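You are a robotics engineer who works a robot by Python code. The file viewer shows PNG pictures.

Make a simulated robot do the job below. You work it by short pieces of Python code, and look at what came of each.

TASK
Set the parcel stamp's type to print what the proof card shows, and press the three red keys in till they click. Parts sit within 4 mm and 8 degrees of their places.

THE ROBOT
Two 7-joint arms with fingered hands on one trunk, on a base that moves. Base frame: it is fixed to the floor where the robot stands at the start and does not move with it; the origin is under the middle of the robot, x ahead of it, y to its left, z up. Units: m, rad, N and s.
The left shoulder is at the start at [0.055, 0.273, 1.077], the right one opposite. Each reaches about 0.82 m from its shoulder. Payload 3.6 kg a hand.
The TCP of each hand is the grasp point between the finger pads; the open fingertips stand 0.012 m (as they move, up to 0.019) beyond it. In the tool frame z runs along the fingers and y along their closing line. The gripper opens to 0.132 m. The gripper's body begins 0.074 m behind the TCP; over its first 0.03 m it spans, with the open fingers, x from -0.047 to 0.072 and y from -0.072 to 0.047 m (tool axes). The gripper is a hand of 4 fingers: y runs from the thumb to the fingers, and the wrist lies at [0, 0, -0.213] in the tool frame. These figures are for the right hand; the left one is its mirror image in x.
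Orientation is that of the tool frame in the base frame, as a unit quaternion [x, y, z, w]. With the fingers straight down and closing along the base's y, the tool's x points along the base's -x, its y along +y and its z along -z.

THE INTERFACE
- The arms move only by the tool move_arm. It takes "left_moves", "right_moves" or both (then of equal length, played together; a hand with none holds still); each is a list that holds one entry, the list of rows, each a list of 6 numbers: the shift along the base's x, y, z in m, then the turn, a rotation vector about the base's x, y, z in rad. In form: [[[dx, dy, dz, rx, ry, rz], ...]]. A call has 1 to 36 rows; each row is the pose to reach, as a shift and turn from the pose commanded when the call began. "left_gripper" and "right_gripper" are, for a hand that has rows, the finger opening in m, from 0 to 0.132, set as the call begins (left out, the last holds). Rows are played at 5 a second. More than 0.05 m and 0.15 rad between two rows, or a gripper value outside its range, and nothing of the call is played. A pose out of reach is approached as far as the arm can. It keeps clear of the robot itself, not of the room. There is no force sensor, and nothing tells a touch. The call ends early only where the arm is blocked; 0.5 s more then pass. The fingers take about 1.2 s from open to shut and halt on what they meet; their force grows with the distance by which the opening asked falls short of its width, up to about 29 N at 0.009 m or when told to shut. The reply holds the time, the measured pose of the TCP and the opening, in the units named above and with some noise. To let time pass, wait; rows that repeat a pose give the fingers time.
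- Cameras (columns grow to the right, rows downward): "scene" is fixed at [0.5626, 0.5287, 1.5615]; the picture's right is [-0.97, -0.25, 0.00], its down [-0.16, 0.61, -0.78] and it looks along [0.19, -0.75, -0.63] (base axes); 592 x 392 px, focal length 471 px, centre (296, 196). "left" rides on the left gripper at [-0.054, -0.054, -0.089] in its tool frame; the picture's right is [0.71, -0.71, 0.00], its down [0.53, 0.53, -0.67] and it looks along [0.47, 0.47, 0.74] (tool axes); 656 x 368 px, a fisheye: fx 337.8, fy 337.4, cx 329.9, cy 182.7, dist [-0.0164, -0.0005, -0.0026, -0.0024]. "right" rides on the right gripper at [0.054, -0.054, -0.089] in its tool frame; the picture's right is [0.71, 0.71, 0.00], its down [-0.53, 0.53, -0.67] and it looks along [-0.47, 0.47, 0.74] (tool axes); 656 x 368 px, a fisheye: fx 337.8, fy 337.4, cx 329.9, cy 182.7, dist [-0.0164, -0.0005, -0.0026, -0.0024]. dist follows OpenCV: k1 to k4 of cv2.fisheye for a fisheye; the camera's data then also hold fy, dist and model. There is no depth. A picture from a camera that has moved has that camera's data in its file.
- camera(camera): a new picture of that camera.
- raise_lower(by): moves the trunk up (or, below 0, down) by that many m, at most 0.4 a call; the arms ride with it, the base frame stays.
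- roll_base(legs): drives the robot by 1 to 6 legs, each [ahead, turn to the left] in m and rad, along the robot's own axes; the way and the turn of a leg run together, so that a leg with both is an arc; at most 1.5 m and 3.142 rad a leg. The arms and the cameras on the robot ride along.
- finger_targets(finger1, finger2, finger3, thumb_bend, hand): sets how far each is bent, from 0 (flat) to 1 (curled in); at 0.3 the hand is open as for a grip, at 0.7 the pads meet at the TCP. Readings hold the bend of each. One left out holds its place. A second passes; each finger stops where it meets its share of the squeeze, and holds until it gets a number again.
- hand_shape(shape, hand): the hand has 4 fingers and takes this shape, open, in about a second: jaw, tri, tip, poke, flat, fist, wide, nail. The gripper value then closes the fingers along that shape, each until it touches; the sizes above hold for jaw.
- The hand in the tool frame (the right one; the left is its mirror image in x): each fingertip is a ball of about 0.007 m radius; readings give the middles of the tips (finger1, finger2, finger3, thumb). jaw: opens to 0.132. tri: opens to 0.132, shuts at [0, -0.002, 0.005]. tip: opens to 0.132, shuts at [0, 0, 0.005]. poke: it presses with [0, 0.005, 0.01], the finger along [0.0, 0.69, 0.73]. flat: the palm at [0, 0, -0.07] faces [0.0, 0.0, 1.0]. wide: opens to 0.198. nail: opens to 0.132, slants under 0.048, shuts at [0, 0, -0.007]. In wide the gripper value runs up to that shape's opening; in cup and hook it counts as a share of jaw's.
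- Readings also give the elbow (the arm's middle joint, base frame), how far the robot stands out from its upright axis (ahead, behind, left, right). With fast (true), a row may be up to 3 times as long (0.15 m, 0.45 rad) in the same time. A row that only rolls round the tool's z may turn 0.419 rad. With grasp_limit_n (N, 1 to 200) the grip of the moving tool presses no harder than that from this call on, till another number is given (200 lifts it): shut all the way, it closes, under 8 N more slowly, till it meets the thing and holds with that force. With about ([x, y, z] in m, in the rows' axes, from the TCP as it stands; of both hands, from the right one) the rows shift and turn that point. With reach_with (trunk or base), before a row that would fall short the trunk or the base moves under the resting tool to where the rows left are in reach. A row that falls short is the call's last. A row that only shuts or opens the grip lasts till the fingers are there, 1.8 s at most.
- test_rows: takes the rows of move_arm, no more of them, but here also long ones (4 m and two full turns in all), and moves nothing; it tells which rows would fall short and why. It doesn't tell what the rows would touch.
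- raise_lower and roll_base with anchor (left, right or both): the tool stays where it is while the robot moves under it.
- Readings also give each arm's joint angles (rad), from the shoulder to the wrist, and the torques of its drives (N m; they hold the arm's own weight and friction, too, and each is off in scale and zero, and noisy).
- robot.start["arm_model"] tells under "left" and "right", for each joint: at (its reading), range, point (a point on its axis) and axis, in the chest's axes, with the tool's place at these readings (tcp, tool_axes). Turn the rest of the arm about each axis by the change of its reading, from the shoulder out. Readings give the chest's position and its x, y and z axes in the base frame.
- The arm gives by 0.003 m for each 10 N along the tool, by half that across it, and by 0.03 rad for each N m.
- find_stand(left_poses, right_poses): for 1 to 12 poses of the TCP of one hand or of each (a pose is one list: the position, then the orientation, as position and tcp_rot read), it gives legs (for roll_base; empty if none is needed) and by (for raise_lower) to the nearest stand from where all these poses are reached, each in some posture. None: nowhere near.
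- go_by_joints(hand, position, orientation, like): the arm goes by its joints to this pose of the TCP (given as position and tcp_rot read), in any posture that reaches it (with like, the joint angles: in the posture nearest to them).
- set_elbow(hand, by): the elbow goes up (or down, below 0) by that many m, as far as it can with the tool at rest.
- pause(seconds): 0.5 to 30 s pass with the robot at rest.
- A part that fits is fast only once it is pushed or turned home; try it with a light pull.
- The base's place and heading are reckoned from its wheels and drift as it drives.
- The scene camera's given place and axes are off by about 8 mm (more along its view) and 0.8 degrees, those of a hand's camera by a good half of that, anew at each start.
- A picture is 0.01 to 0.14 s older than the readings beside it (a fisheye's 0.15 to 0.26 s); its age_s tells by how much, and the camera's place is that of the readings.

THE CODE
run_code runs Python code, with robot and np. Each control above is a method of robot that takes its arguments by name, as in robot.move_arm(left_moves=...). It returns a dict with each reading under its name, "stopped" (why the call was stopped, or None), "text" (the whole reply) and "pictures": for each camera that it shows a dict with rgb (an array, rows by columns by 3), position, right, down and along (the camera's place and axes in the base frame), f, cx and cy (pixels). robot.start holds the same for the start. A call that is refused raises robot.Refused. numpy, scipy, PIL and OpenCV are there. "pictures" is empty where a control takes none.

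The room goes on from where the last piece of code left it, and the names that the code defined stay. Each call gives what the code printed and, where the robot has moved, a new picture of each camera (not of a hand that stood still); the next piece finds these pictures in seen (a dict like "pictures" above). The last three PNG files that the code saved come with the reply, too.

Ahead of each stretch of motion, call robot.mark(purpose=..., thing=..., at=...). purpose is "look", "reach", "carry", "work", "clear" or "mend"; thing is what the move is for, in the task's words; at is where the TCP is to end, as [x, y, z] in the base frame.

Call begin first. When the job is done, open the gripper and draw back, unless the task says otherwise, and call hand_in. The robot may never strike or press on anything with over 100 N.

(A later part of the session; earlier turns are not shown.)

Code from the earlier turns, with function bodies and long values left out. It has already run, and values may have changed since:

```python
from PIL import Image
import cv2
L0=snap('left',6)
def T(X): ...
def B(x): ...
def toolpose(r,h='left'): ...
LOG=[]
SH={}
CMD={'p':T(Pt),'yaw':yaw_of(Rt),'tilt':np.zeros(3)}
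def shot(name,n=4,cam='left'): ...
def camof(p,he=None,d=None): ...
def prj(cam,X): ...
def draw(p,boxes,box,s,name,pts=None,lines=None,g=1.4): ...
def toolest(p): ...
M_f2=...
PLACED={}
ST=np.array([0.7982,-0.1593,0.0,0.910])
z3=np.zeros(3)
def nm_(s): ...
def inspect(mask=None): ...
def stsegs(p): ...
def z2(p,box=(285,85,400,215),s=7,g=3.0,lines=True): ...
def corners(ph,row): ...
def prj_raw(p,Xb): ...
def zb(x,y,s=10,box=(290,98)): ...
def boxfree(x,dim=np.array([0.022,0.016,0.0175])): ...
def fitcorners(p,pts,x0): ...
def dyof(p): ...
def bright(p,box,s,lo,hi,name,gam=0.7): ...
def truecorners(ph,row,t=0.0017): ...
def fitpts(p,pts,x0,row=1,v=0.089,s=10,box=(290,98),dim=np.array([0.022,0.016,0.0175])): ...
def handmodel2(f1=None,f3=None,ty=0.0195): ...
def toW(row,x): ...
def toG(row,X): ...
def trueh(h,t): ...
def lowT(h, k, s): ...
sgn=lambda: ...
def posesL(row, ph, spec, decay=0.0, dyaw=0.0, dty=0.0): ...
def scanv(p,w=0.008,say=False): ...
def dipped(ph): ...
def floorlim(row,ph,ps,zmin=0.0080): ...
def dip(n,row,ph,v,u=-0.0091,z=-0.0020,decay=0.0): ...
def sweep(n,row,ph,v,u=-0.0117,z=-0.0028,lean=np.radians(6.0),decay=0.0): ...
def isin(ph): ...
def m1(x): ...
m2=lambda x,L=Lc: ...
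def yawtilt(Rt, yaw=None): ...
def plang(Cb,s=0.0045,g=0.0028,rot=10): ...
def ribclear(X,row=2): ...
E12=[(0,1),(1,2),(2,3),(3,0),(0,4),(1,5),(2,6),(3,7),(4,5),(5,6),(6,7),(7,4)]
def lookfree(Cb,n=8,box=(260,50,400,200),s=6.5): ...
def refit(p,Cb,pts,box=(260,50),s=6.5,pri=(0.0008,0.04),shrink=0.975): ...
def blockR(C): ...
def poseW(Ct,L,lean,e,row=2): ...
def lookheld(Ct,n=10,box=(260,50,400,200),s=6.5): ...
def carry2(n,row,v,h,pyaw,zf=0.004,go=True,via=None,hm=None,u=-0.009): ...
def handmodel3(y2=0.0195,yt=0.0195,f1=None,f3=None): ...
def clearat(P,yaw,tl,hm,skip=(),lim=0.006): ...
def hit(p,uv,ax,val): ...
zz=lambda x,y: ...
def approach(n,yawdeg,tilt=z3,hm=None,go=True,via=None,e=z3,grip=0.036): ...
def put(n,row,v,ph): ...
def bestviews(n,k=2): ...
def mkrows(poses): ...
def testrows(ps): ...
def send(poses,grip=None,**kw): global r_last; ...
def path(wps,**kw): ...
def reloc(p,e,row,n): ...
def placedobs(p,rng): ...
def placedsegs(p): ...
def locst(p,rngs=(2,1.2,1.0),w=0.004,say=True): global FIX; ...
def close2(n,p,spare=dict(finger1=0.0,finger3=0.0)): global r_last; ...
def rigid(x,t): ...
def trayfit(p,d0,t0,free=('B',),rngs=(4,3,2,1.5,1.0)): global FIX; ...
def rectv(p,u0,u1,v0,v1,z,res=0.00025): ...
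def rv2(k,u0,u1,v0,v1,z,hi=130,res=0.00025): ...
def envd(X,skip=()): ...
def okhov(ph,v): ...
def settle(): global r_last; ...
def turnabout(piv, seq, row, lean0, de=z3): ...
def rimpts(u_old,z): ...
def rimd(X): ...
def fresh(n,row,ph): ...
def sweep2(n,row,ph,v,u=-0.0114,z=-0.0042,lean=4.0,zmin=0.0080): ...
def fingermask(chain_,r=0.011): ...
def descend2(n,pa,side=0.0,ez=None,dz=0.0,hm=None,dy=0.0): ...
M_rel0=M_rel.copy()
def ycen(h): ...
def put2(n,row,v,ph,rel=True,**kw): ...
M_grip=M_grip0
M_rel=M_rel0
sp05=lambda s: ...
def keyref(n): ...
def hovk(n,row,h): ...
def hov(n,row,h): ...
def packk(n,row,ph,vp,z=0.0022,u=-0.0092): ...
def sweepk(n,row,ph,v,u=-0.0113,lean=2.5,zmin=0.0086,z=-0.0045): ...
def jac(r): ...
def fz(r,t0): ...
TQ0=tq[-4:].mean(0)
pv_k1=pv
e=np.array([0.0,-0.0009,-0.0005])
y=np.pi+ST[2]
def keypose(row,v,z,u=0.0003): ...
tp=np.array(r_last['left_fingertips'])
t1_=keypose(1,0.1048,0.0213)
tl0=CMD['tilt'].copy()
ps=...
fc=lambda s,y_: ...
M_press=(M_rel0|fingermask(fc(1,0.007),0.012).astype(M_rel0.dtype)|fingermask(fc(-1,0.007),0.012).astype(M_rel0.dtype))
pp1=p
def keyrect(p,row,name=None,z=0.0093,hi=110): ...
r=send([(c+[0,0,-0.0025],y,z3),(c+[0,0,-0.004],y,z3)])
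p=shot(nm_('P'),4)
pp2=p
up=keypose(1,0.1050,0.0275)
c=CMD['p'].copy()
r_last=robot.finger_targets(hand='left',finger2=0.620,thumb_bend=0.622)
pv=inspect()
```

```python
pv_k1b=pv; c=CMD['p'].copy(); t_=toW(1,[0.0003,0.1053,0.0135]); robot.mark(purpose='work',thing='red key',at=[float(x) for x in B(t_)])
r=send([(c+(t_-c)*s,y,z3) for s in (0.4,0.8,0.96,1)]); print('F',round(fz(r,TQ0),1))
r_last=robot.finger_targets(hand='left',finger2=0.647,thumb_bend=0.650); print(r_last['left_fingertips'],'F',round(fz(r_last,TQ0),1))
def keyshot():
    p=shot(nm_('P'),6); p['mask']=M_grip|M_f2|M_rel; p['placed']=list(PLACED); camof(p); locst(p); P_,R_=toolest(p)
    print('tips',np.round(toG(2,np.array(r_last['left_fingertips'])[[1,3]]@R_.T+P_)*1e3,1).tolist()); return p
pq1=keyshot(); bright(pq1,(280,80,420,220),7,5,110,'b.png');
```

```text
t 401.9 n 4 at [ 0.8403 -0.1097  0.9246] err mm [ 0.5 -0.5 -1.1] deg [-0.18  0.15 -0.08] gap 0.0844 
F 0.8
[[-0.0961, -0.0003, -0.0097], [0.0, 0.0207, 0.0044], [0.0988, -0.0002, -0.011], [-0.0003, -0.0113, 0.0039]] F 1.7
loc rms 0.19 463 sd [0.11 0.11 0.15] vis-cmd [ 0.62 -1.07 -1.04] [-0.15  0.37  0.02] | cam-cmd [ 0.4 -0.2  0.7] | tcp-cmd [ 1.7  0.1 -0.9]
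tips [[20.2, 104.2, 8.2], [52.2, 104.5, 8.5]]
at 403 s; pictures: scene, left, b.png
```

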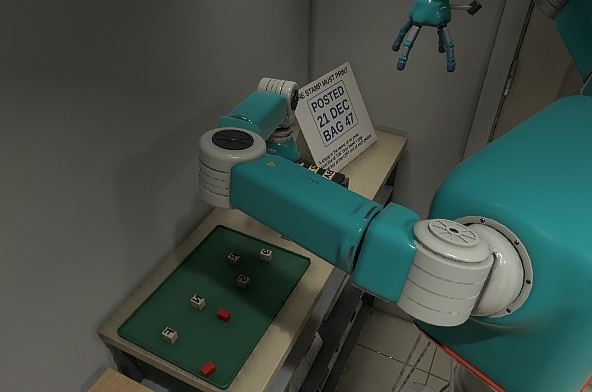

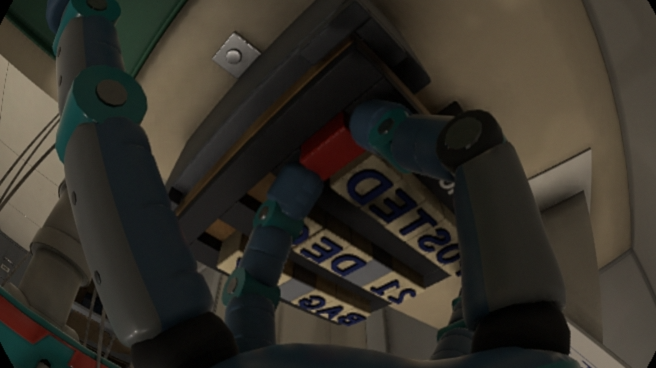

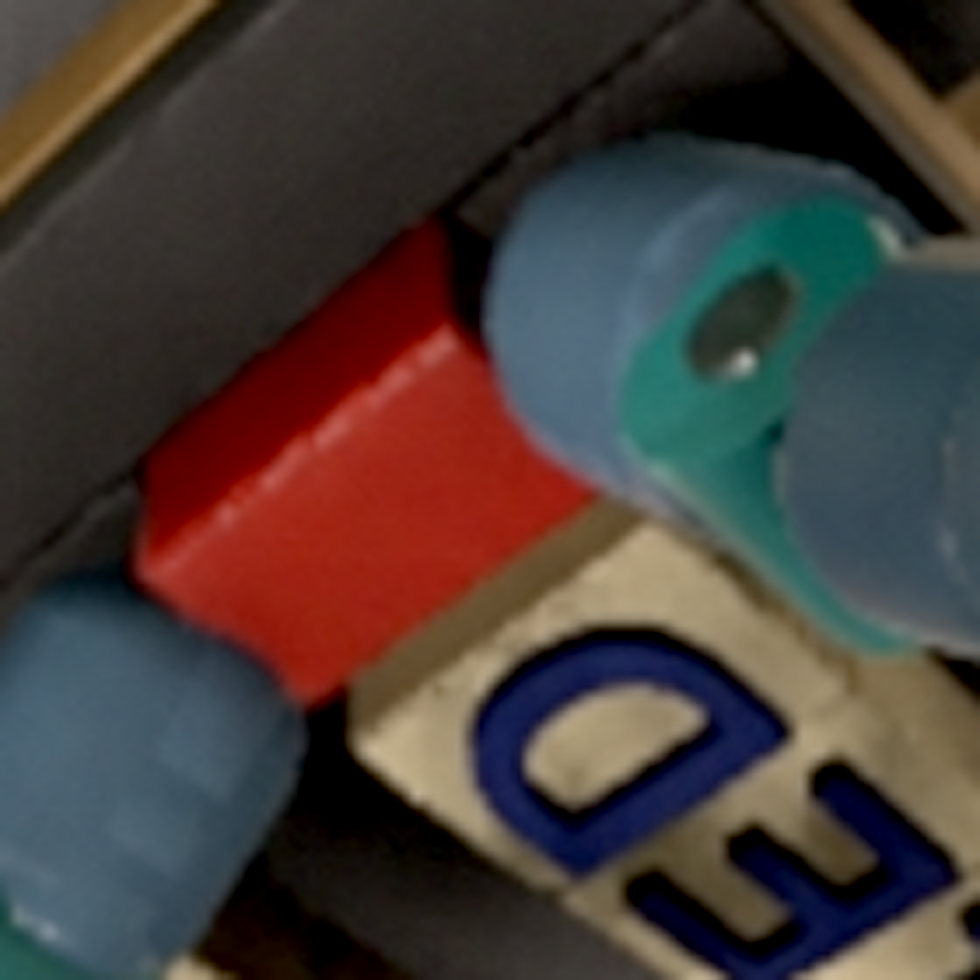

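```python
c=CMD['p'].copy(); r=send([(c+[0,0,0.002],y,z3),(c+[0,0,0.0035],y,z3)]); settle(); print('F',round(fz(r,TQ0),1),round(fz(r_last,TQ0),1),r_last['left_fingertips'])
pq2=keyshot(); bright(pq2,(280,80,420,220),7,5,110,'b.png'); Image.fromarray(np.concatenate([keyrect(pv_k1b,1),keyrect(pq1,1),keyrect(pq2,1)],1)).save('a.png')
```

```text
t 404.0 n 2 at [ 0.8375 -0.1095  0.9284] err mm [-2.3 -0.3 -0.8] deg [-0.03  0.32  0.01] gap 0.0845 
F 0.4 1.3 [[-0.0961, -0.0003, -0.0097], [0.0003, 0.0207, 0.0065], [0.0988, -0.0002, -0.011], [-0.0006, -0.0119, 0.004]]
loc rms 0.2 467 sd [0.11 0.11 0.15] vis-cmd [-1.7  -0.77 -2.65] [-0.02  0.5   0.13] | cam-cmd [-0.1 -0.5 -1.3] | tcp-cmd [-0.   0.5 -2.1]
tips [[17.9, 104.2, 8.0], [50.5, 105.2, 10.3]]
at 405 s; pictures: scene, b.png, a.png
```

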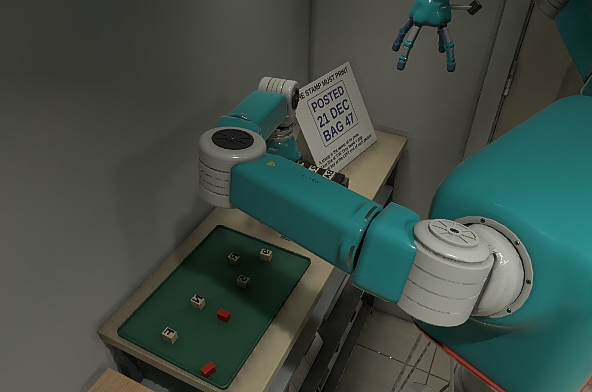

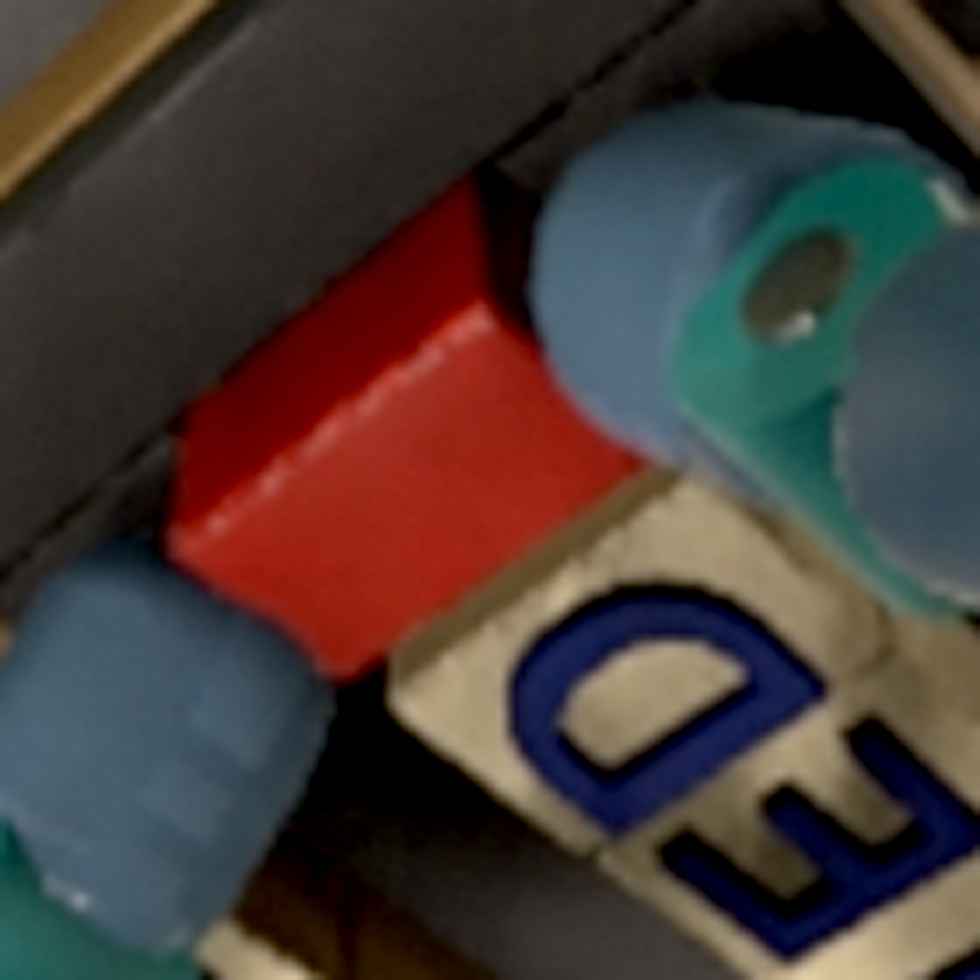

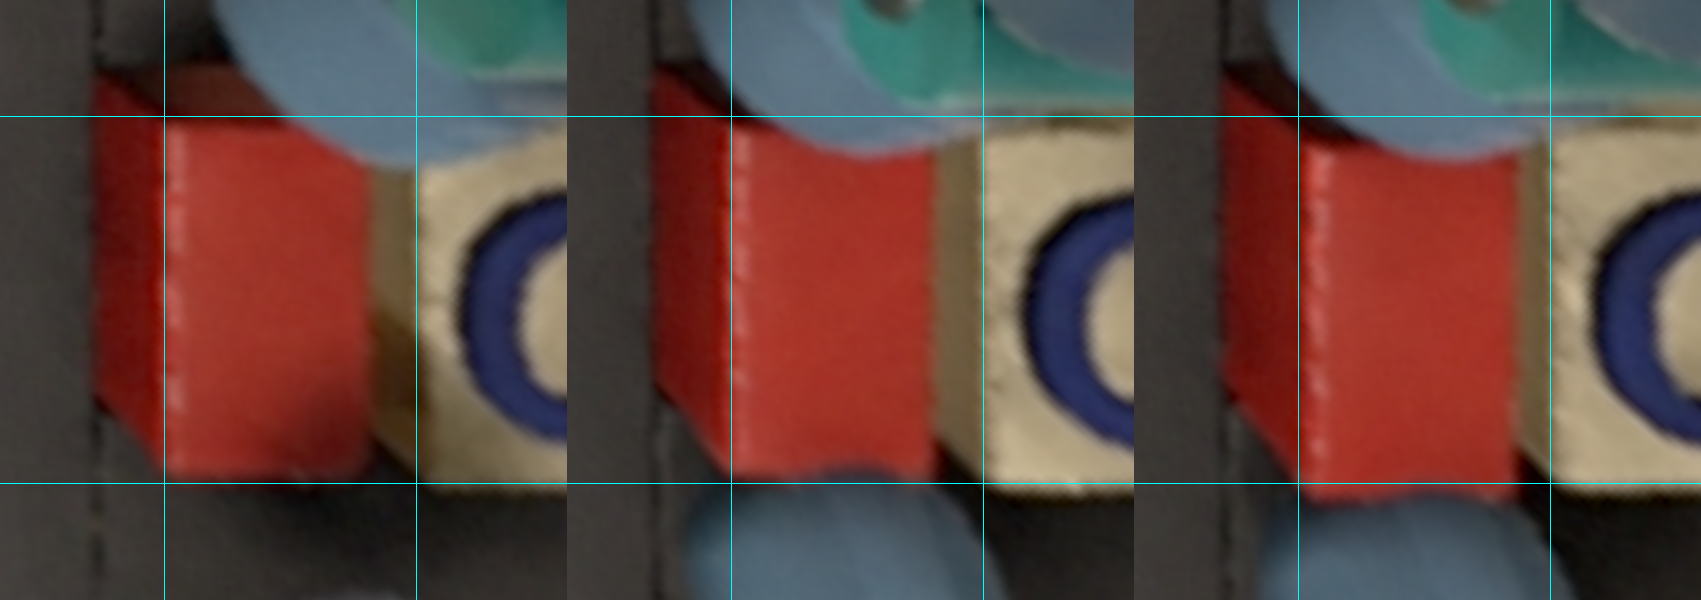

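```python
c=CMD['p'].copy(); r=send([(c+[0.0004,0,0.0015],y,z3),(c+[0.0006,0,0.0025],y,z3)]); settle(); print('F',round(fz(r,TQ0),1),round(fz(r_last,TQ0),1),r_last['left_fingertips'])
pq3=keyshot(); bright(pq3,(280,80,420,220),7,5,110,'b.png'); Image.fromarray(np.concatenate([keyrect(pq1,1),keyrect(pq2,1),keyrect(pq3,1)],1)).save('a.png')
```

```text
t 405.6 n 2 at [ 0.8395 -0.1096  0.9294] err mm [-0.9 -0.4 -2.3] deg [-0.02  0.16 -0.08] gap 0.0846 
F -0.6 -1.5 [[-0.0961, -0.0003, -0.0097], [0.0003, 0.0155, 0.005], [0.0988, -0.0002, -0.011], [0.0003, -0.0138, 0.0054]]
loc rms 0.19 477 sd [0.11 0.11 0.15] vis-cmd [-1.19 -0.11 -1.55] [0.01 0.53 0.26] | cam-cmd [ 1.2  0.5 -0. ] | tcp-cmd [-0.7 -0.6 -1.1]
tips [[24.2, 104.8, 13.1], [53.5, 104.9, 12.4]]
at 407 s; pictures: scene, left, b.png, a.png
```

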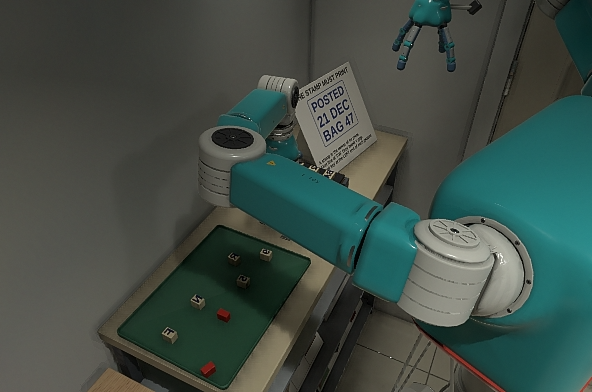

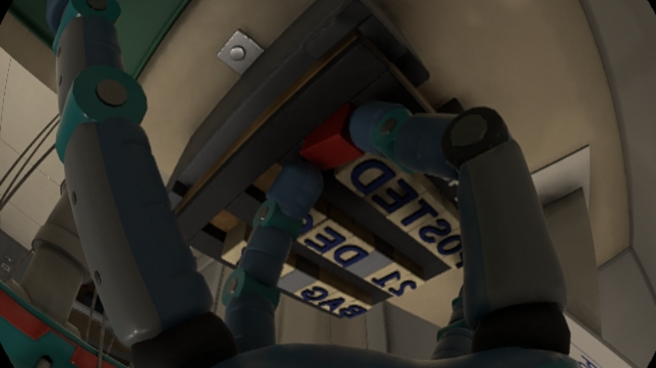

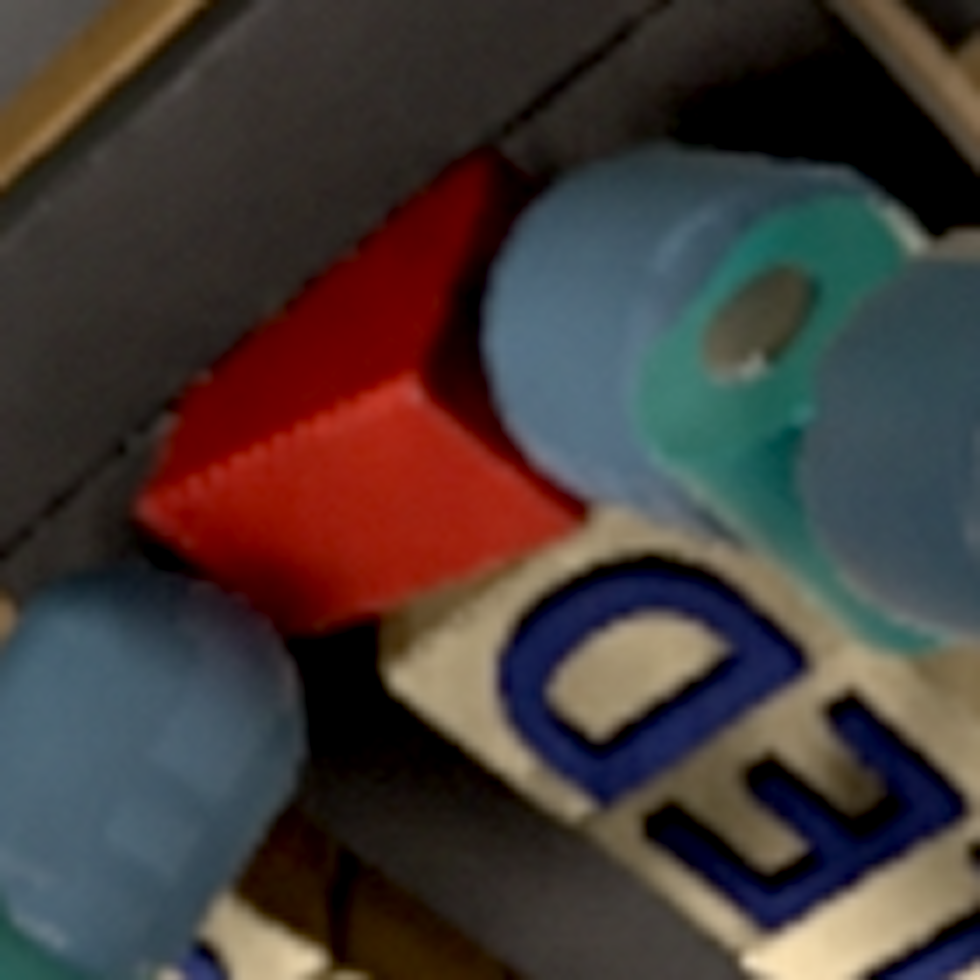

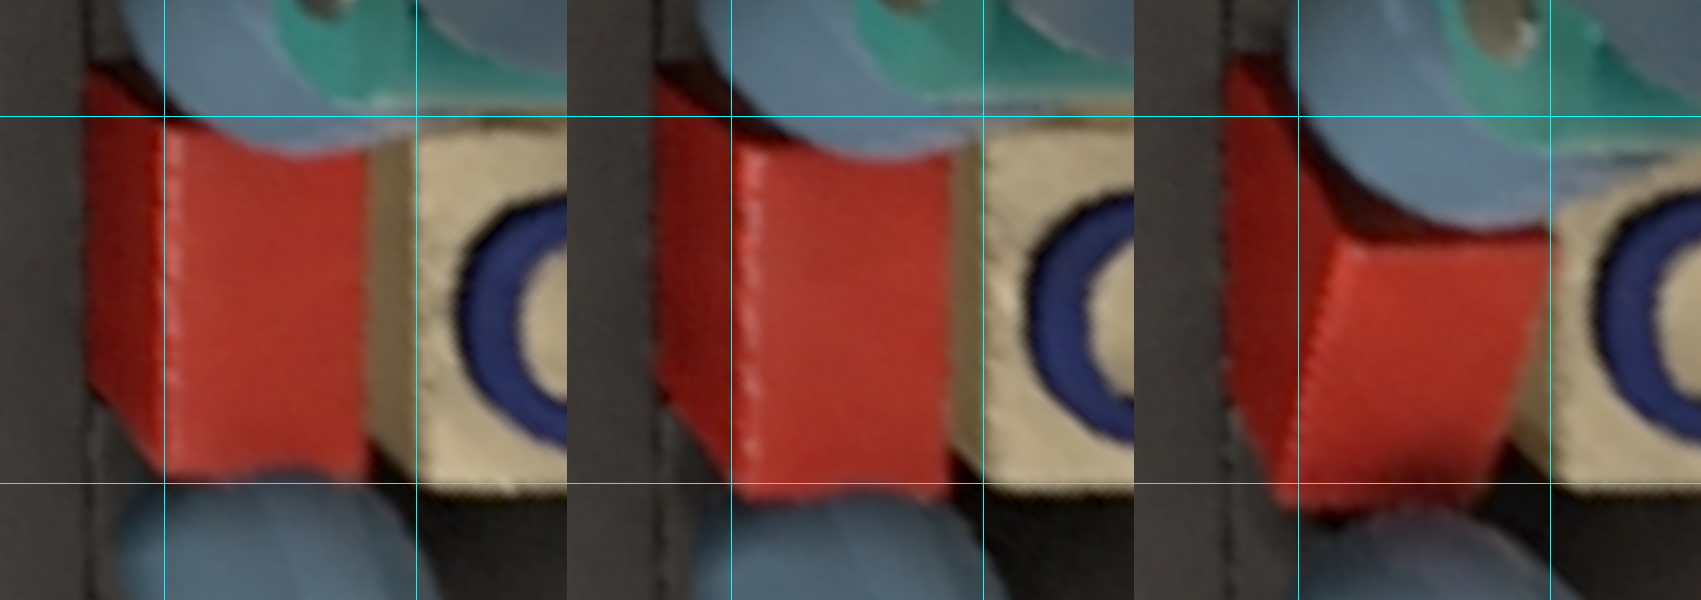

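```python
PLACED.pop('k1'); pq3['placed']=list(PLACED)
KD=np.array([0.0218,0.0127,0.017])
Ck=fitpts(pq3,{1:(133,515),0:(302,642),2:(420,374),3:(590,517),6:(487,143)},[0,0,-0.004,0,-0.35,0],row=1,v=0.105,s=7,box=(280,80),dim=KD)
draw(pq3,[],(280,80,420,220),7,'a.png',None,[(Ck[a],Ck[b]) for a,b in E12]+stsegs(pq3),g=2.6);
```

```text
Traceback (most recent call last):
  File "code99", line 5, in fitpts
    f=least_squares(lambda x:(prj(cam,bf(x)[idx])-obs).ravel(),np.array(x0),x_scale=[1e-3]*3+[0.05]*3)
  File "code99", line 5, in <lambda>
    f=least_squares(lambda x:(prj(cam,bf(x)[idx])-obs).ravel(),np.array(x0),x_scale=[1e-3]*3+[0.05]*3)
                              ~~~^^^^^^^^^^^^^^^^
  File "code16", line 21, in prj
    def prj(cam,X): return pc((X-cam[0])@cam[1])
                           ~~^^^^^^^^^^^^^^^^^^^
  File "code16", line 9, in pc
    s=th*(1+t2*(KD[0]+t2*(KD[1]+t2*(KD[2]+t2*KD[3]))))/np.maximum(r,1e-12)
                                             ~~^^^
IndexError: index 3 is out of bounds for axis 0 with size 3
at 407 s; pictures: none, as the robot has not moved
```

```python
KD=np.array(L0['dist']); print(KD); KDIM=np.array([0.0218,0.0127,0.017])
Ck=fitpts(pq3,{1:(133,515),0:(302,642),2:(420,374),3:(590,517),6:(487,143)},[0,0,-0.004,0,-0.35,0],row=1,v=0.105,s=7,box=(280,80),dim=KDIM)
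draw(pq3,[],(280,80,420,220),7,'a.png',None,[(Ck[a],Ck[b]) for a,b in E12]+stsegs(pq3),g=2.6);
```

```text
[-0.0164 -0.0005 -0.0026 -0.0024]
[-0.49 -1.18 -9.52] [  0.8074 -18.9262  -0.7237] [ 0.46  0.15 -0.26 -0.1   0.03 -0.28 -0.06  0.46 -0.18 -0.23]
[[-16.4  97.4   2.9]
 [-16.3 110.1   3.1]
 [  4.4 109.8  10.2]
 [  4.3  97.1  10. ]
 [-10.8  97.6 -13.2]
 [-10.8 110.3 -13. ]
 [  9.9 110.   -5.9]
 [  9.8  97.3  -6.1]]
tool [ -0.29 105.19  17.95]
tips [[-15.8 104.8  13.1]
 [ 13.5 104.9  12.4]]
at 407 s; pictures: a.png
```

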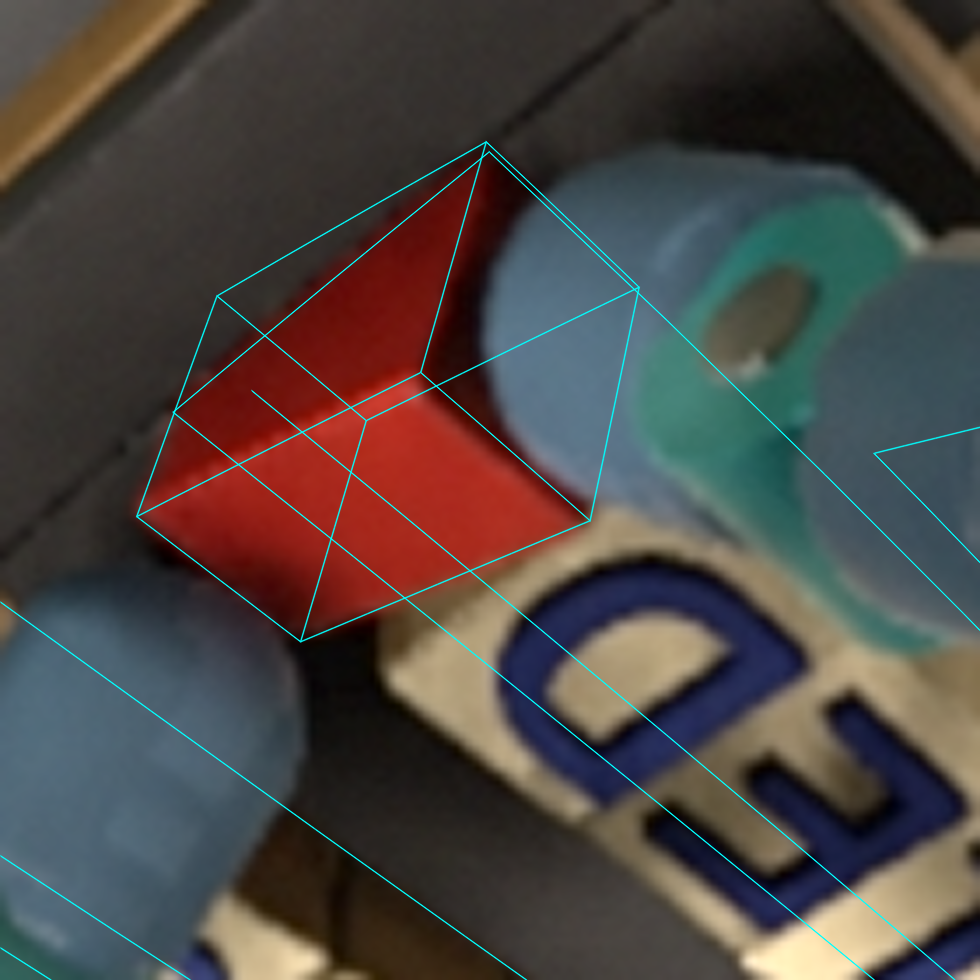

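```python
robot.mark(purpose='mend',thing='red key',at=[float(x) for x in B(CMD['p'])])
r_last=robot.finger_targets(hand='left',finger2=0.612,thumb_bend=0.618); print(r_last['left_fingertips'])
pq4=keyshot(); bright(pq4,(280,80,420,220),7,5,110,'b.png'); Image.fromarray(np.concatenate([keyrect(pv_k1,1),keyrect(pv_k1b,1),keyrect(pq4,1)],1)).save('a.png')
```

```text
[[-0.0961, -0.0003, -0.0097], [0.0, 0.0208, 0.0051], [0.0988, -0.0002, -0.011], [-0.0001, -0.0227, 0.0063]]
loc rms 0.2 484 sd [0.1  0.1  0.15] vis-cmd [-1.55 -0.46 -1.55] [0.03 0.56 0.14] | cam-cmd [1.  0.4 0. ] | tcp-cmd [-0.9 -0.8 -1. ]
tips [[18.5, 104.8, 13.1], [62.0, 105.0, 11.4]]
at 408 s; pictures: scene, b.png, a.png
```

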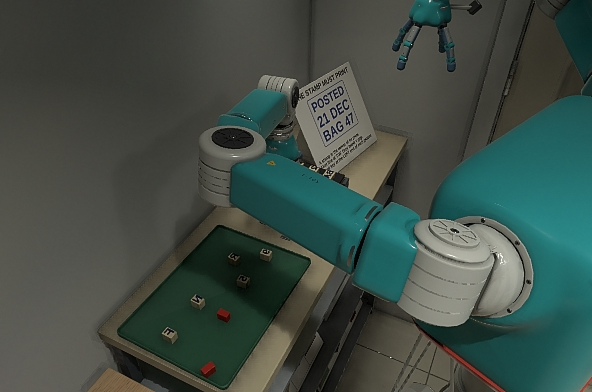

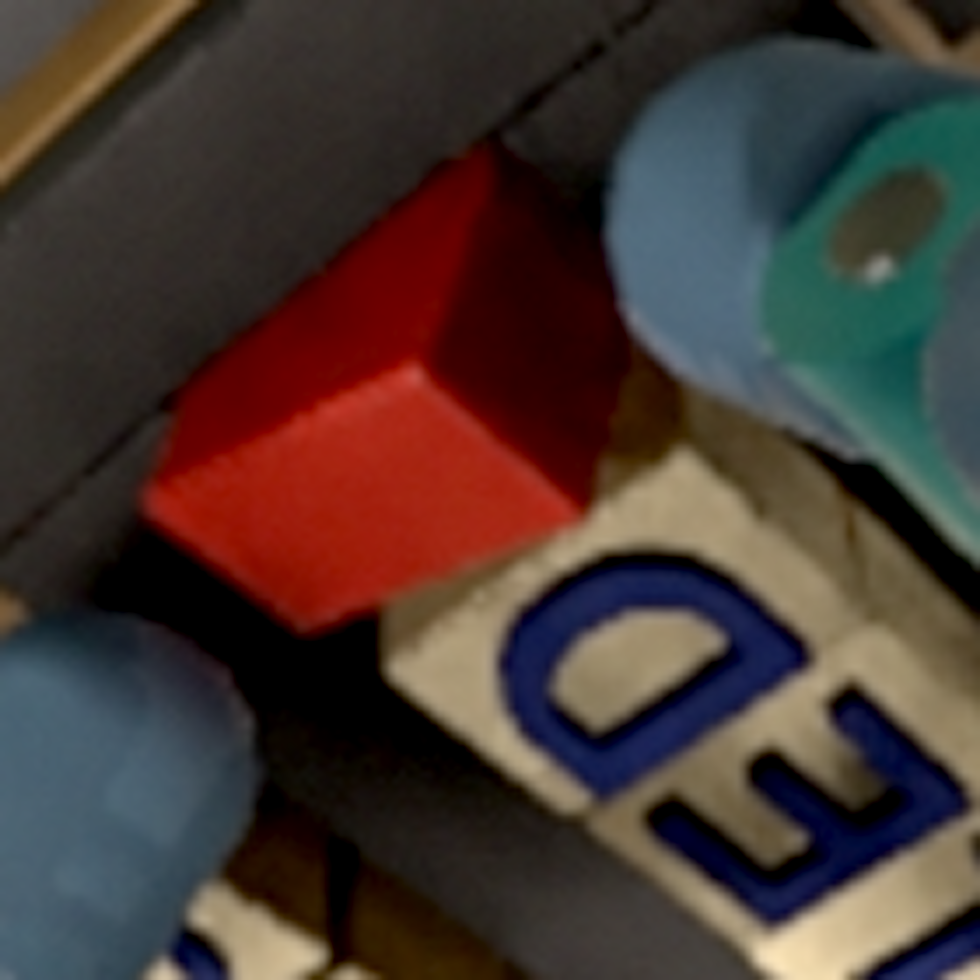

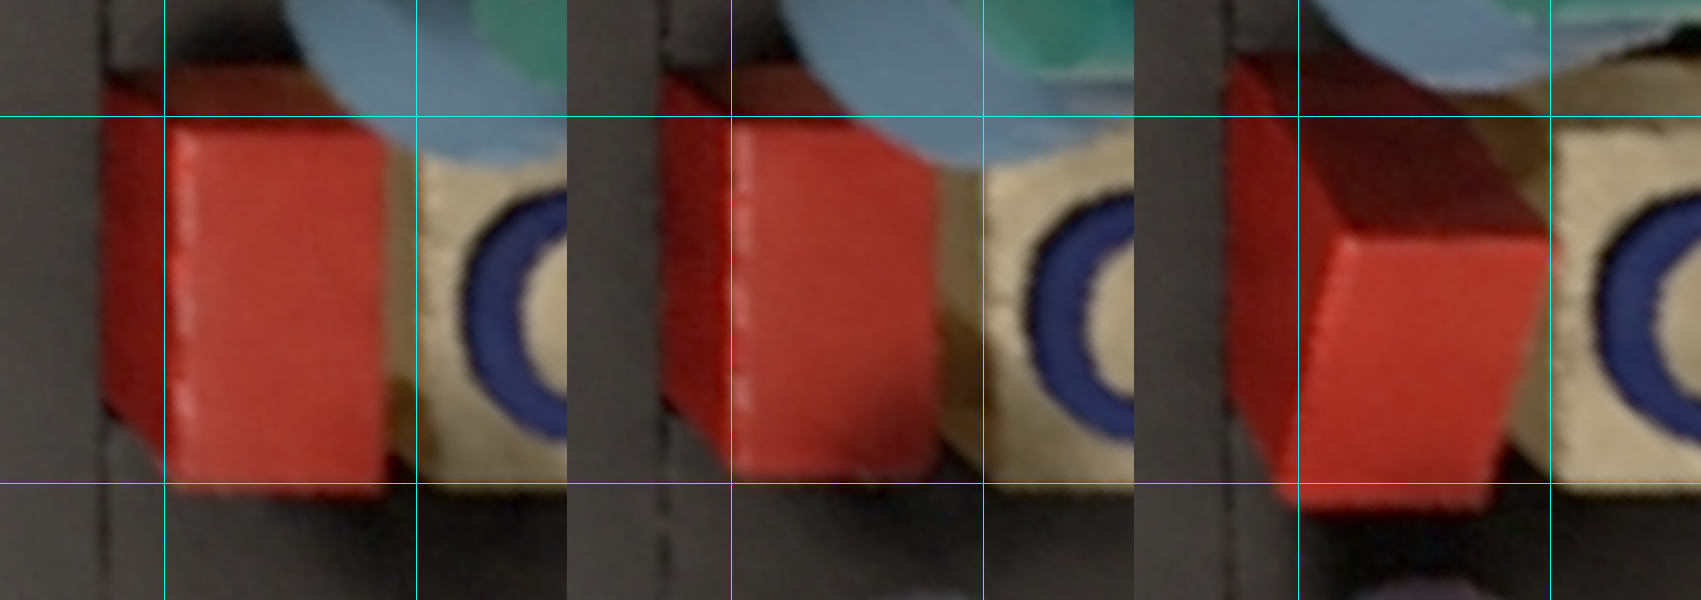

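```python
import inspect as _i
p=lookfree(Ck)
Image.fromarray(p['rgb']).save('c.png')
print(r_last['left_fingertips'], r_last.get('left_finger_bends'), [k for k in r_last.keys()])
```

```text
loc rms 0.2 459 sd [0.1  0.12 0.15] vis-cmd [-1.56 -0.33 -1.53] [-0.    0.56  0.2 ] | cam-cmd [1.  0.4 0. ] | tcp-cmd [-0.9 -0.8 -1. ]
[[-0.0961, -0.0003, -0.0097], [0.0, 0.0208, 0.0051], [0.0988, -0.0002, -0.011], [-0.0001, -0.0227, 0.0063]] None ['stopped', 'text', 't', 'left_position', 'left_tcp_rot', 'left_finger_gap', 'left_shape', 'left_bend', 'left_fingertips', 'left_joint angles', 'left_joint torques', 'left_elbow', 'right_position', 'right_tcp_rot', 'right_finger_gap', 'right_shape', 'right_bend', 'right_fingertips', 'right_joint angles', 'right_joint torques', 'right_elbow', 'trunk travel left (down, up)', 'robot x, y, heading', 'stands out', 'chest position', 'chest axes', 'pictures']
at 408 s; pictures: a.png, b.png, c.png
```

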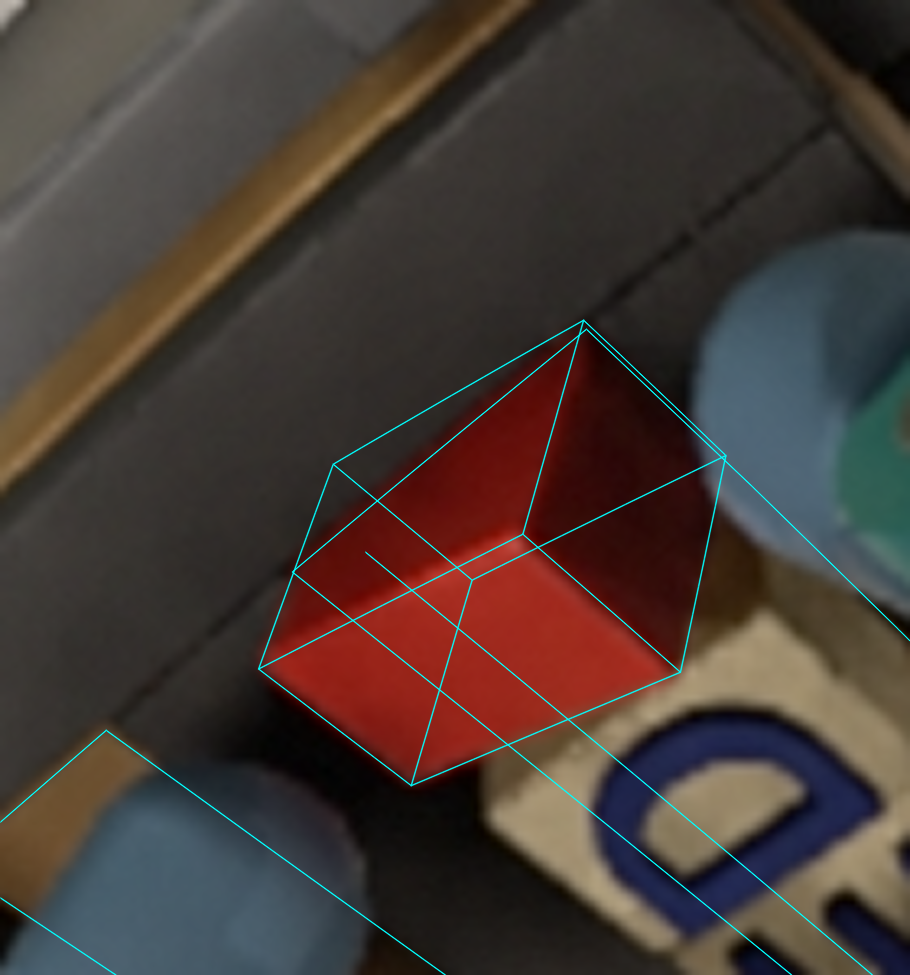

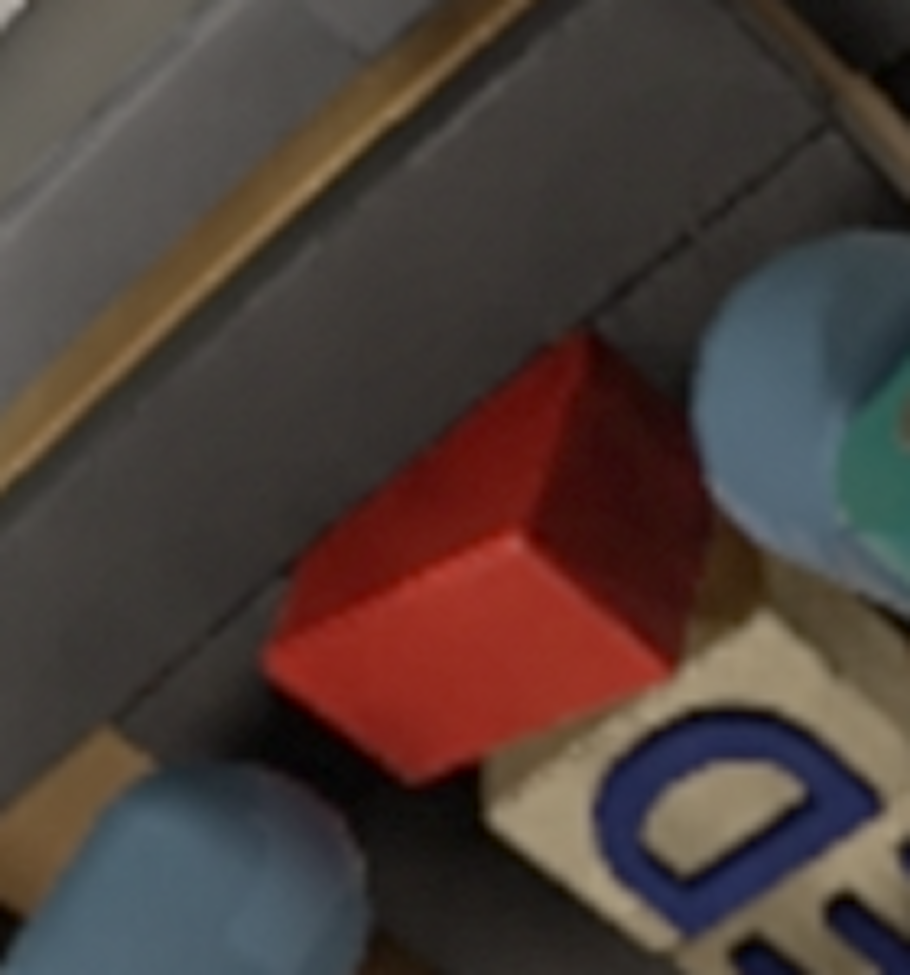

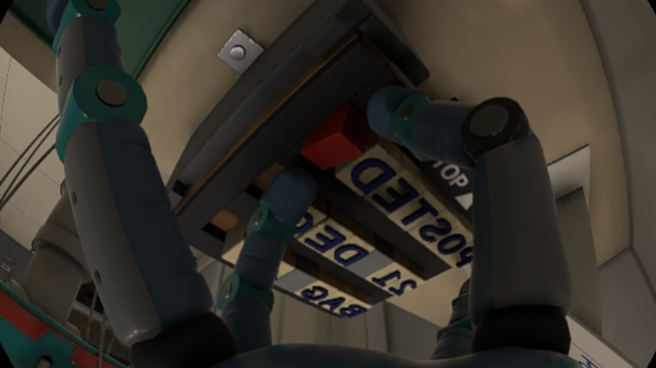

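```python
for r,c in LOG[-16:]:
    Pt,Rt=toolpose(r)
    print(r['t'],'cmd',np.round(toG(1,c['p'])*1e3,1),'read-cmd',np.round((T(Pt)-c['p'])*1e3,1),'tilt',np.round(np.degrees(c['tilt']),1),'fz',round(fz(r,TQ0),1),'bend',np.round(r['left_bend'],3),'f2',r['left_fingertips'][1][1:],'th',r['left_fingertips'][3][1:])
names=list(SH)[-22:]
for nme in names:
    q=SH[nme]
    try:
        P__,R__=toolest(q); print(nme,q['read']['t'],'tool',np.round(toG(1,P__)*1e3,1),'cmd',np.round(toG(1,q['cmd']['p'])*1e3,1),'fz',round(fz(q['read'],TQ0),1),np.round(q['read']['left_bend'],3),'tips',np.round(toG(1,np.array(q['read']['left_fingertips'])[[1,3]]@R__.T+P__)*1e3,1).tolist())
    except Exception as ex: print(nme,'ERR',ex)
```

```text
376.0 cmd [-82.  90.  13.] read-cmd [ 0.4  0.3 -1.2] tilt [-1.6  0.   0. ] fz 1.4 bend [0.   0.65 0.   0.62] f2 [0.0156, 0.0037] th [-0.0158, 0.003]
379.1 cmd [-82.  94.  49.] read-cmd [ 0.4 -0.5 -0.9] tilt [-1.6  0.   0. ] fz 1.4 bend [0.   0.62 0.   0.62] f2 [0.0201, 0.0049] th [-0.02, 0.0054]
382.4 cmd [ 52.8 276.8 -50.2] read-cmd [ 0.1  0.5 -1.8] tilt [0. 0. 0.] fz 3.0 bend [0.04 0.6  0.05 0.6 ] f2 [0.0244, 0.0053] th [-0.0235, 0.0046]
383.7 cmd [ 52.9 278.6 -69.5] read-cmd [ 0.9 -0.8 -0. ] tilt [0. 0. 0.] fz 2.7 bend [0.04 0.6  0.05 0.6 ] f2 [0.0244, 0.0053] th [-0.0235, 0.0046]
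388.7 cmd [ -0.9 110.6  23.2] read-cmd [-0.4 -1.  -0.7] tilt [10.9  0.   0. ] fz 1.4 bend [0.04 0.64 0.   0.65] f2 [0.0167, 0.0058] th [-0.0156, 0.0055]
389.6 cmd [ -0.7 102.8  21.1] read-cmd [-1.1 -0.3 -0.7] tilt [10.9  0.   0. ] fz 0.3 bend [0.04 0.64 0.   0.65] f2 [0.0167, 0.0058] th [-0.0156, 0.0055]
390.2 cmd [ -0.6 102.8  18.9] read-cmd [-0.8  0.5 -0.3] tilt [9.7 0.  0. ] fz 0.2 bend [0.04 0.64 0.   0.65] f2 [0.0167, 0.0058] th [-0.0156, 0.0055]
391.7 cmd [ -0.2 104.4  16. ] read-cmd [-0.2 -0.6 -0.5] tilt [1.6 0.  0. ] fz 0.5 bend [0.04 0.64 0.   0.65] f2 [0.0167, 0.0058] th [-0.0156, 0.0055]
392.8 cmd [  0.  104.2  14.8] read-cmd [-1.3 -1.6 -0.5] tilt [1.6 0.  0. ] fz -0.3 bend [0.04 0.64 0.   0.65] f2 [0.0167, 0.0058] th [-0.0156, 0.0055]
395.7 cmd [  0.  104.2  30.8] read-cmd [ 0.2 -0.7 -0.8] tilt [1.6 0.  0. ] fz -0.3 bend [0.04 0.62 0.   0.62] f2 [0.0197, 0.0049] th [-0.02, 0.0049]
398.1 cmd [  0.3 105.7  15.8] read-cmd [-0.2 -1.4  6.3] tilt [0. 0. 0.] fz 13.8 bend [0.04 0.7  0.   0.7 ] f2 [0.0073, 0.0048] th [-0.0059, 0.0046]
398.8 cmd [  0.3 105.7  11.8] read-cmd [-1.3 -1.4  8.4] tilt [0. 0. 0.] fz 16.9 bend [0.04 0.71 0.   0.67] f2 [0.0051, 0.0047] th [-0.0094, 0.0042]
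399.8 cmd [  0.3 105.9  28. ] read-cmd [ 0.6  0.2 -1.5] tilt [0. 0. 0.] fz 0.3 bend [0.04 0.69 0.   0.7 ] f2 [0.0078, 0.006] th [-0.0061, 0.0061]
401.9 cmd [  0.3 105.3  13.5] read-cmd [ 0.5 -0.5 -1.1] tilt [0. 0. 0.] fz 0.8 bend [0.04 0.62 0.   0.62] f2 [0.0207, 0.0044] th [-0.0213, 0.0049]
404.0 cmd [  0.3 105.3  17. ] read-cmd [-2.3 -0.3 -0.8] tilt [0. 0. 0.] fz 0.4 bend [0.04 0.65 0.   0.65] f2 [0.0156, 0.0052] th [-0.0177, 0.007]
405.6 cmd [  0.9 105.3  19.5] read-cmd [-0.9 -0.4 -2.3] tilt [0. 0. 0.] fz -0.6 bend [0.04 0.63 0.   0.65] f2 [0.0184, 0.0054] th [-0.0194, 0.0074]
H178 374.3 tool [-80.1  89.1  13.8] cmd [-80.2  89.8  13.2] fz 1.5 [0.   0.65 0.   0.62] tips [[-94.5, 88.8, 8.5], [-65.2, 89.8, 11.3]]
H179 375.4 tool [-80.3  90.9  14.1] cmd [-81.3  90.5  13.7] fz 1.8 [0.   0.65 0.   0.62] tips [[-94.7, 90.5, 8.8], [-65.4, 91.6, 11.6]]
H180 376.5 tool [-80.8  90.2  13. ] cmd [-82.  90.  13.] fz 0.8 [0.   0.65 0.   0.62] tips [[-96.5, 90.6, 9.7], [-65.1, 90.3, 9.6]]
V181 379.1 tool [-81.5  93.4  46.4] cmd [-82.  94.  49.] fz 1.4 [0.   0.62 0.   0.62] tips [[-101.7, 93.1, 41.9], [-61.7, 92.8, 40.5]]
A182 382.4 tool [ 55.7 276.1 -52.4] cmd [ 52.8 276.8 -50.2] fz 3.0 [0.04 0.6  0.05 0.6 ] tips [[50.4, 299.9, -57.6], [60.5, 253.1, -57.1]]
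A183 383.7 tool [ 54.1 278.4 -71.5] cmd [ 52.9 278.6 -69.5] fz 2.7 [0.04 0.6  0.05 0.6 ] tips [[48.8, 302.2, -76.6], [59.0, 255.4, -76.2]]
G184 384.9 tool [ 53.5 278.  -69.9] cmd [ 52.9 278.6 -69.5] fz 1.8 [0.04 0.64 0.   0.65] tips [[49.4, 294.3, -75.6], [56.5, 262.8, -75.5]]
G185 384.9 tool [ 55.6 278.3 -71.1] cmd [ 52.9 278.6 -69.5] fz 1.8 [0.04 0.64 0.   0.65] tips [[51.5, 294.5, -76.8], [58.7, 263.0, -76.7]]
H186 388.7 tool [ -1.2 110.   23.5] cmd [ -0.9 110.6  23.2] fz 1.4 [0.04 0.64 0.   0.65] tips [[-16.6, 109.5, 14.8], [15.2, 109.6, 20.9]]
H187 389.6 tool [ -0.5 103.7  19.3] cmd [ -0.7 102.8  21.1] fz 0.3 [0.04 0.64 0.   0.65] tips [[-15.9, 103.1, 10.5], [15.8, 103.5, 16.8]]
H188 390.2 tool [ -0.5 101.5  17.8] cmd [ -0.6 102.8  18.9] fz 0.2 [0.04 0.64 0.   0.65] tips [[-16.0, 101.0, 9.2], [15.8, 101.3, 15.1]]
H189 392.2 tool [ -0.7 103.5  14.4] cmd [ -0.2 104.4  16. ] fz -0.4 [0.04 0.64 0.   0.65] tips [[-17.2, 102.8, 8.2], [15.1, 103.3, 9.3]]
H190 393.3 tool [ -0.8 102.7  13. ] cmd [  0.  104.2  14.8] fz -0.6 [0.04 0.64 0.   0.65] tips [[-17.3, 102.1, 6.7], [14.9, 102.6, 7.8]]
V191 395.7 tool [  0.4 102.9  29.7] cmd [  0.  104.2  30.8] fz -0.3 [0.04 0.62 0.   0.62] tips [[-19.1, 103.0, 24.2], [20.6, 103.7, 25.4]]
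P192 398.1 tool [ -0.6 103.5  21. ] cmd [  0.3 105.7  15.8] fz 13.8 [0.04 0.7  0.   0.7 ] tips [[-7.9, 102.8, 16.2], [5.3, 103.4, 16.4]]
P193 398.8 tool [ -1.3 103.4  20. ] cmd [  0.3 105.7  11.8] fz 16.9 [0.04 0.71 0.   0.67] tips [[-6.4, 103.5, 15.3], [8.1, 103.8, 15.8]]
V194 400.7 tool [  0.6 106.   27.1] cmd [  0.3 105.9  28. ] fz 0.4 [0.04 0.62 0.   0.62] tips [[-20.1, 106.0, 22.9], [21.9, 106.0, 22.1]]
P195 403.1 tool [  0.9 104.2  12.5] cmd [  0.3 105.3  13.5] fz 1.7 [0.04 0.62 0.   0.65] tips [[-19.8, 104.2, 8.2], [12.2, 104.5, 8.5]]
P196 404.7 tool [ -1.4 104.5  14.4] cmd [  0.3 105.3  17. ] fz 1.3 [0.04 0.61 0.   0.65] tips [[-22.1, 104.2, 8.0], [10.5, 105.2, 10.3]]
P197 406.4 tool [ -0.3 105.2  18. ] cmd [  0.9 105.3  19.5] fz -1.5 [0.04 0.65 0.   0.65] tips [[-15.8, 104.8, 13.1], [13.5, 104.9, 12.4]]
P198 407.7 tool [ -0.6 104.8  17.9] cmd [  0.9 105.3  19.5] fz 0.1 [0.04 0.61 0.   0.61] tips [[-21.5, 104.8, 13.1], [22.0, 105.0, 11.4]]
Z199 407.7 tool [ -0.7 105.   18. ] cmd [  0.9 105.3  19.5] fz 0.1 [0.04 0.61 0.   0.61] tips [[-21.5, 104.9, 13.1], [22.0, 105.2, 11.5]]
at 408 s; pictures: none, as the robot has not moved
```

```python
ims=[]
for nme in ['V191','P192','P193','V194','P195','P196','P197','P198']:
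    q=SH[nme]; im=bright(q,(270,70,410,200),3.3,0,130,'x.png').copy(); cv2.putText(im,nme+' '+str(np.round(q['read']['left_bend'],3)),(5,20),0,0.5,(255,255,0),1); ims.append(im)
Image.fromarray(np.vstack([np.hstack(ims[:4]),np.hstack(ims[4:])])).save('a.png')
for nme in ['V191','P192','P193','V194','P195','P196','P197','P198']:
    q=SH[nme]; print(nme,q['read']['left_bend'],q['read']['left_fingertips'][1],q['read']['left_fingertips'][3]); 
print(SH['P195']['read']['text'])
```

```text
V191 [0.04, 0.62, 0.0, 0.62] [-0.0002, 0.0197, 0.0049] [-0.0006, -0.02, 0.0049]
P192 [0.04, 0.7, 0.0, 0.7] [0.0007, 0.0073, 0.0048] [0.0001, -0.0059, 0.0046]
P193 [0.04, 0.71, 0.0, 0.67] [-0.0001, 0.0051, 0.0047] [-0.0004, -0.0094, 0.0042]
V194 [0.04, 0.62, 0.0, 0.62] [0.0, 0.0207, 0.0044] [-0.0001, -0.0213, 0.0049]
P195 [0.04, 0.62, 0.0, 0.65] [0.0, 0.0207, 0.0044] [-0.0003, -0.0113, 0.0039]
P196 [0.04, 0.61, 0.0, 0.65] [0.0003, 0.0207, 0.0065] [-0.0006, -0.0119, 0.004]
P197 [0.04, 0.65, 0.0, 0.65] [0.0003, 0.0155, 0.005] [0.0003, -0.0138, 0.0054]
P198 [0.04, 0.61, 0.0, 0.61] [0.0, 0.0208, 0.0051] [-0.0001, -0.0227, 0.0063]
t: 403.1
left_position: [0.8043, -0.2705, 0.9248]
left_tcp_rot: [-0.634, 0.773, 0.0, 0.0]
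left_finger_gap: 0.0832
left_shape: fingers
left_bend: [0.04, 0.62, 0.0, 0.65]
left_fingertips: [[-0.0961, -0.0003, -0.0097], [0.0, 0.0207, 0.0044], [0.0988, -0.0002, -0.011], [-0.0003, -0.0113, 0.0039]]
left_joint angles: [1.553, 0.621, -1.407, 1.339, -1.494, 1.449, 1.414]
left_joint torques: [16.25, 4.83, 5.75, 0.62, 0.73, -0.02, -0.12]
left_elbow: [0.7856, 0.0185, 1.1725]
right_position: [0.5449, -0.5098, 1.1562]
right_tcp_rot: [0.292, 0.956, 0.0, -0.002]
right_finger_gap: 0.1319
right_shape: jaw
right_bend: [0.3, 0.3, 0.3, 0.3]
right_fingertips: [[0.0718, -0.0002, 0.0051], [0.0, 0.0717, 0.0058], [-0.0726, -0.0003, 0.0047], [0.0008, -0.0732, 0.0043]]
right_joint angles: [1.838, 1.094, -1.225, 1.646, 1.981, -1.815, -0.557]
right_joint torques: [14.79, 2.6, 3.79, -2.74, 0.16, -0.21, 0.07]
right_elbow: [0.2789, -0.5984, 1.2889]
trunk travel left (down, up): [-0.421, 0.254]
robot x, y, heading: [0.3005, -0.0724, -0.596]
stands out: [0.58, 0.257, 0.415, 0.514]
chest position: [0.3073, -0.0758, 1.143]
chest axes: [[0.828, -0.5598, -0.0319], [0.5601, 0.8284, -0.0001], [0.0265, -0.0178, 0.9995]]
at 408 s; pictures: x.png, a.png
```

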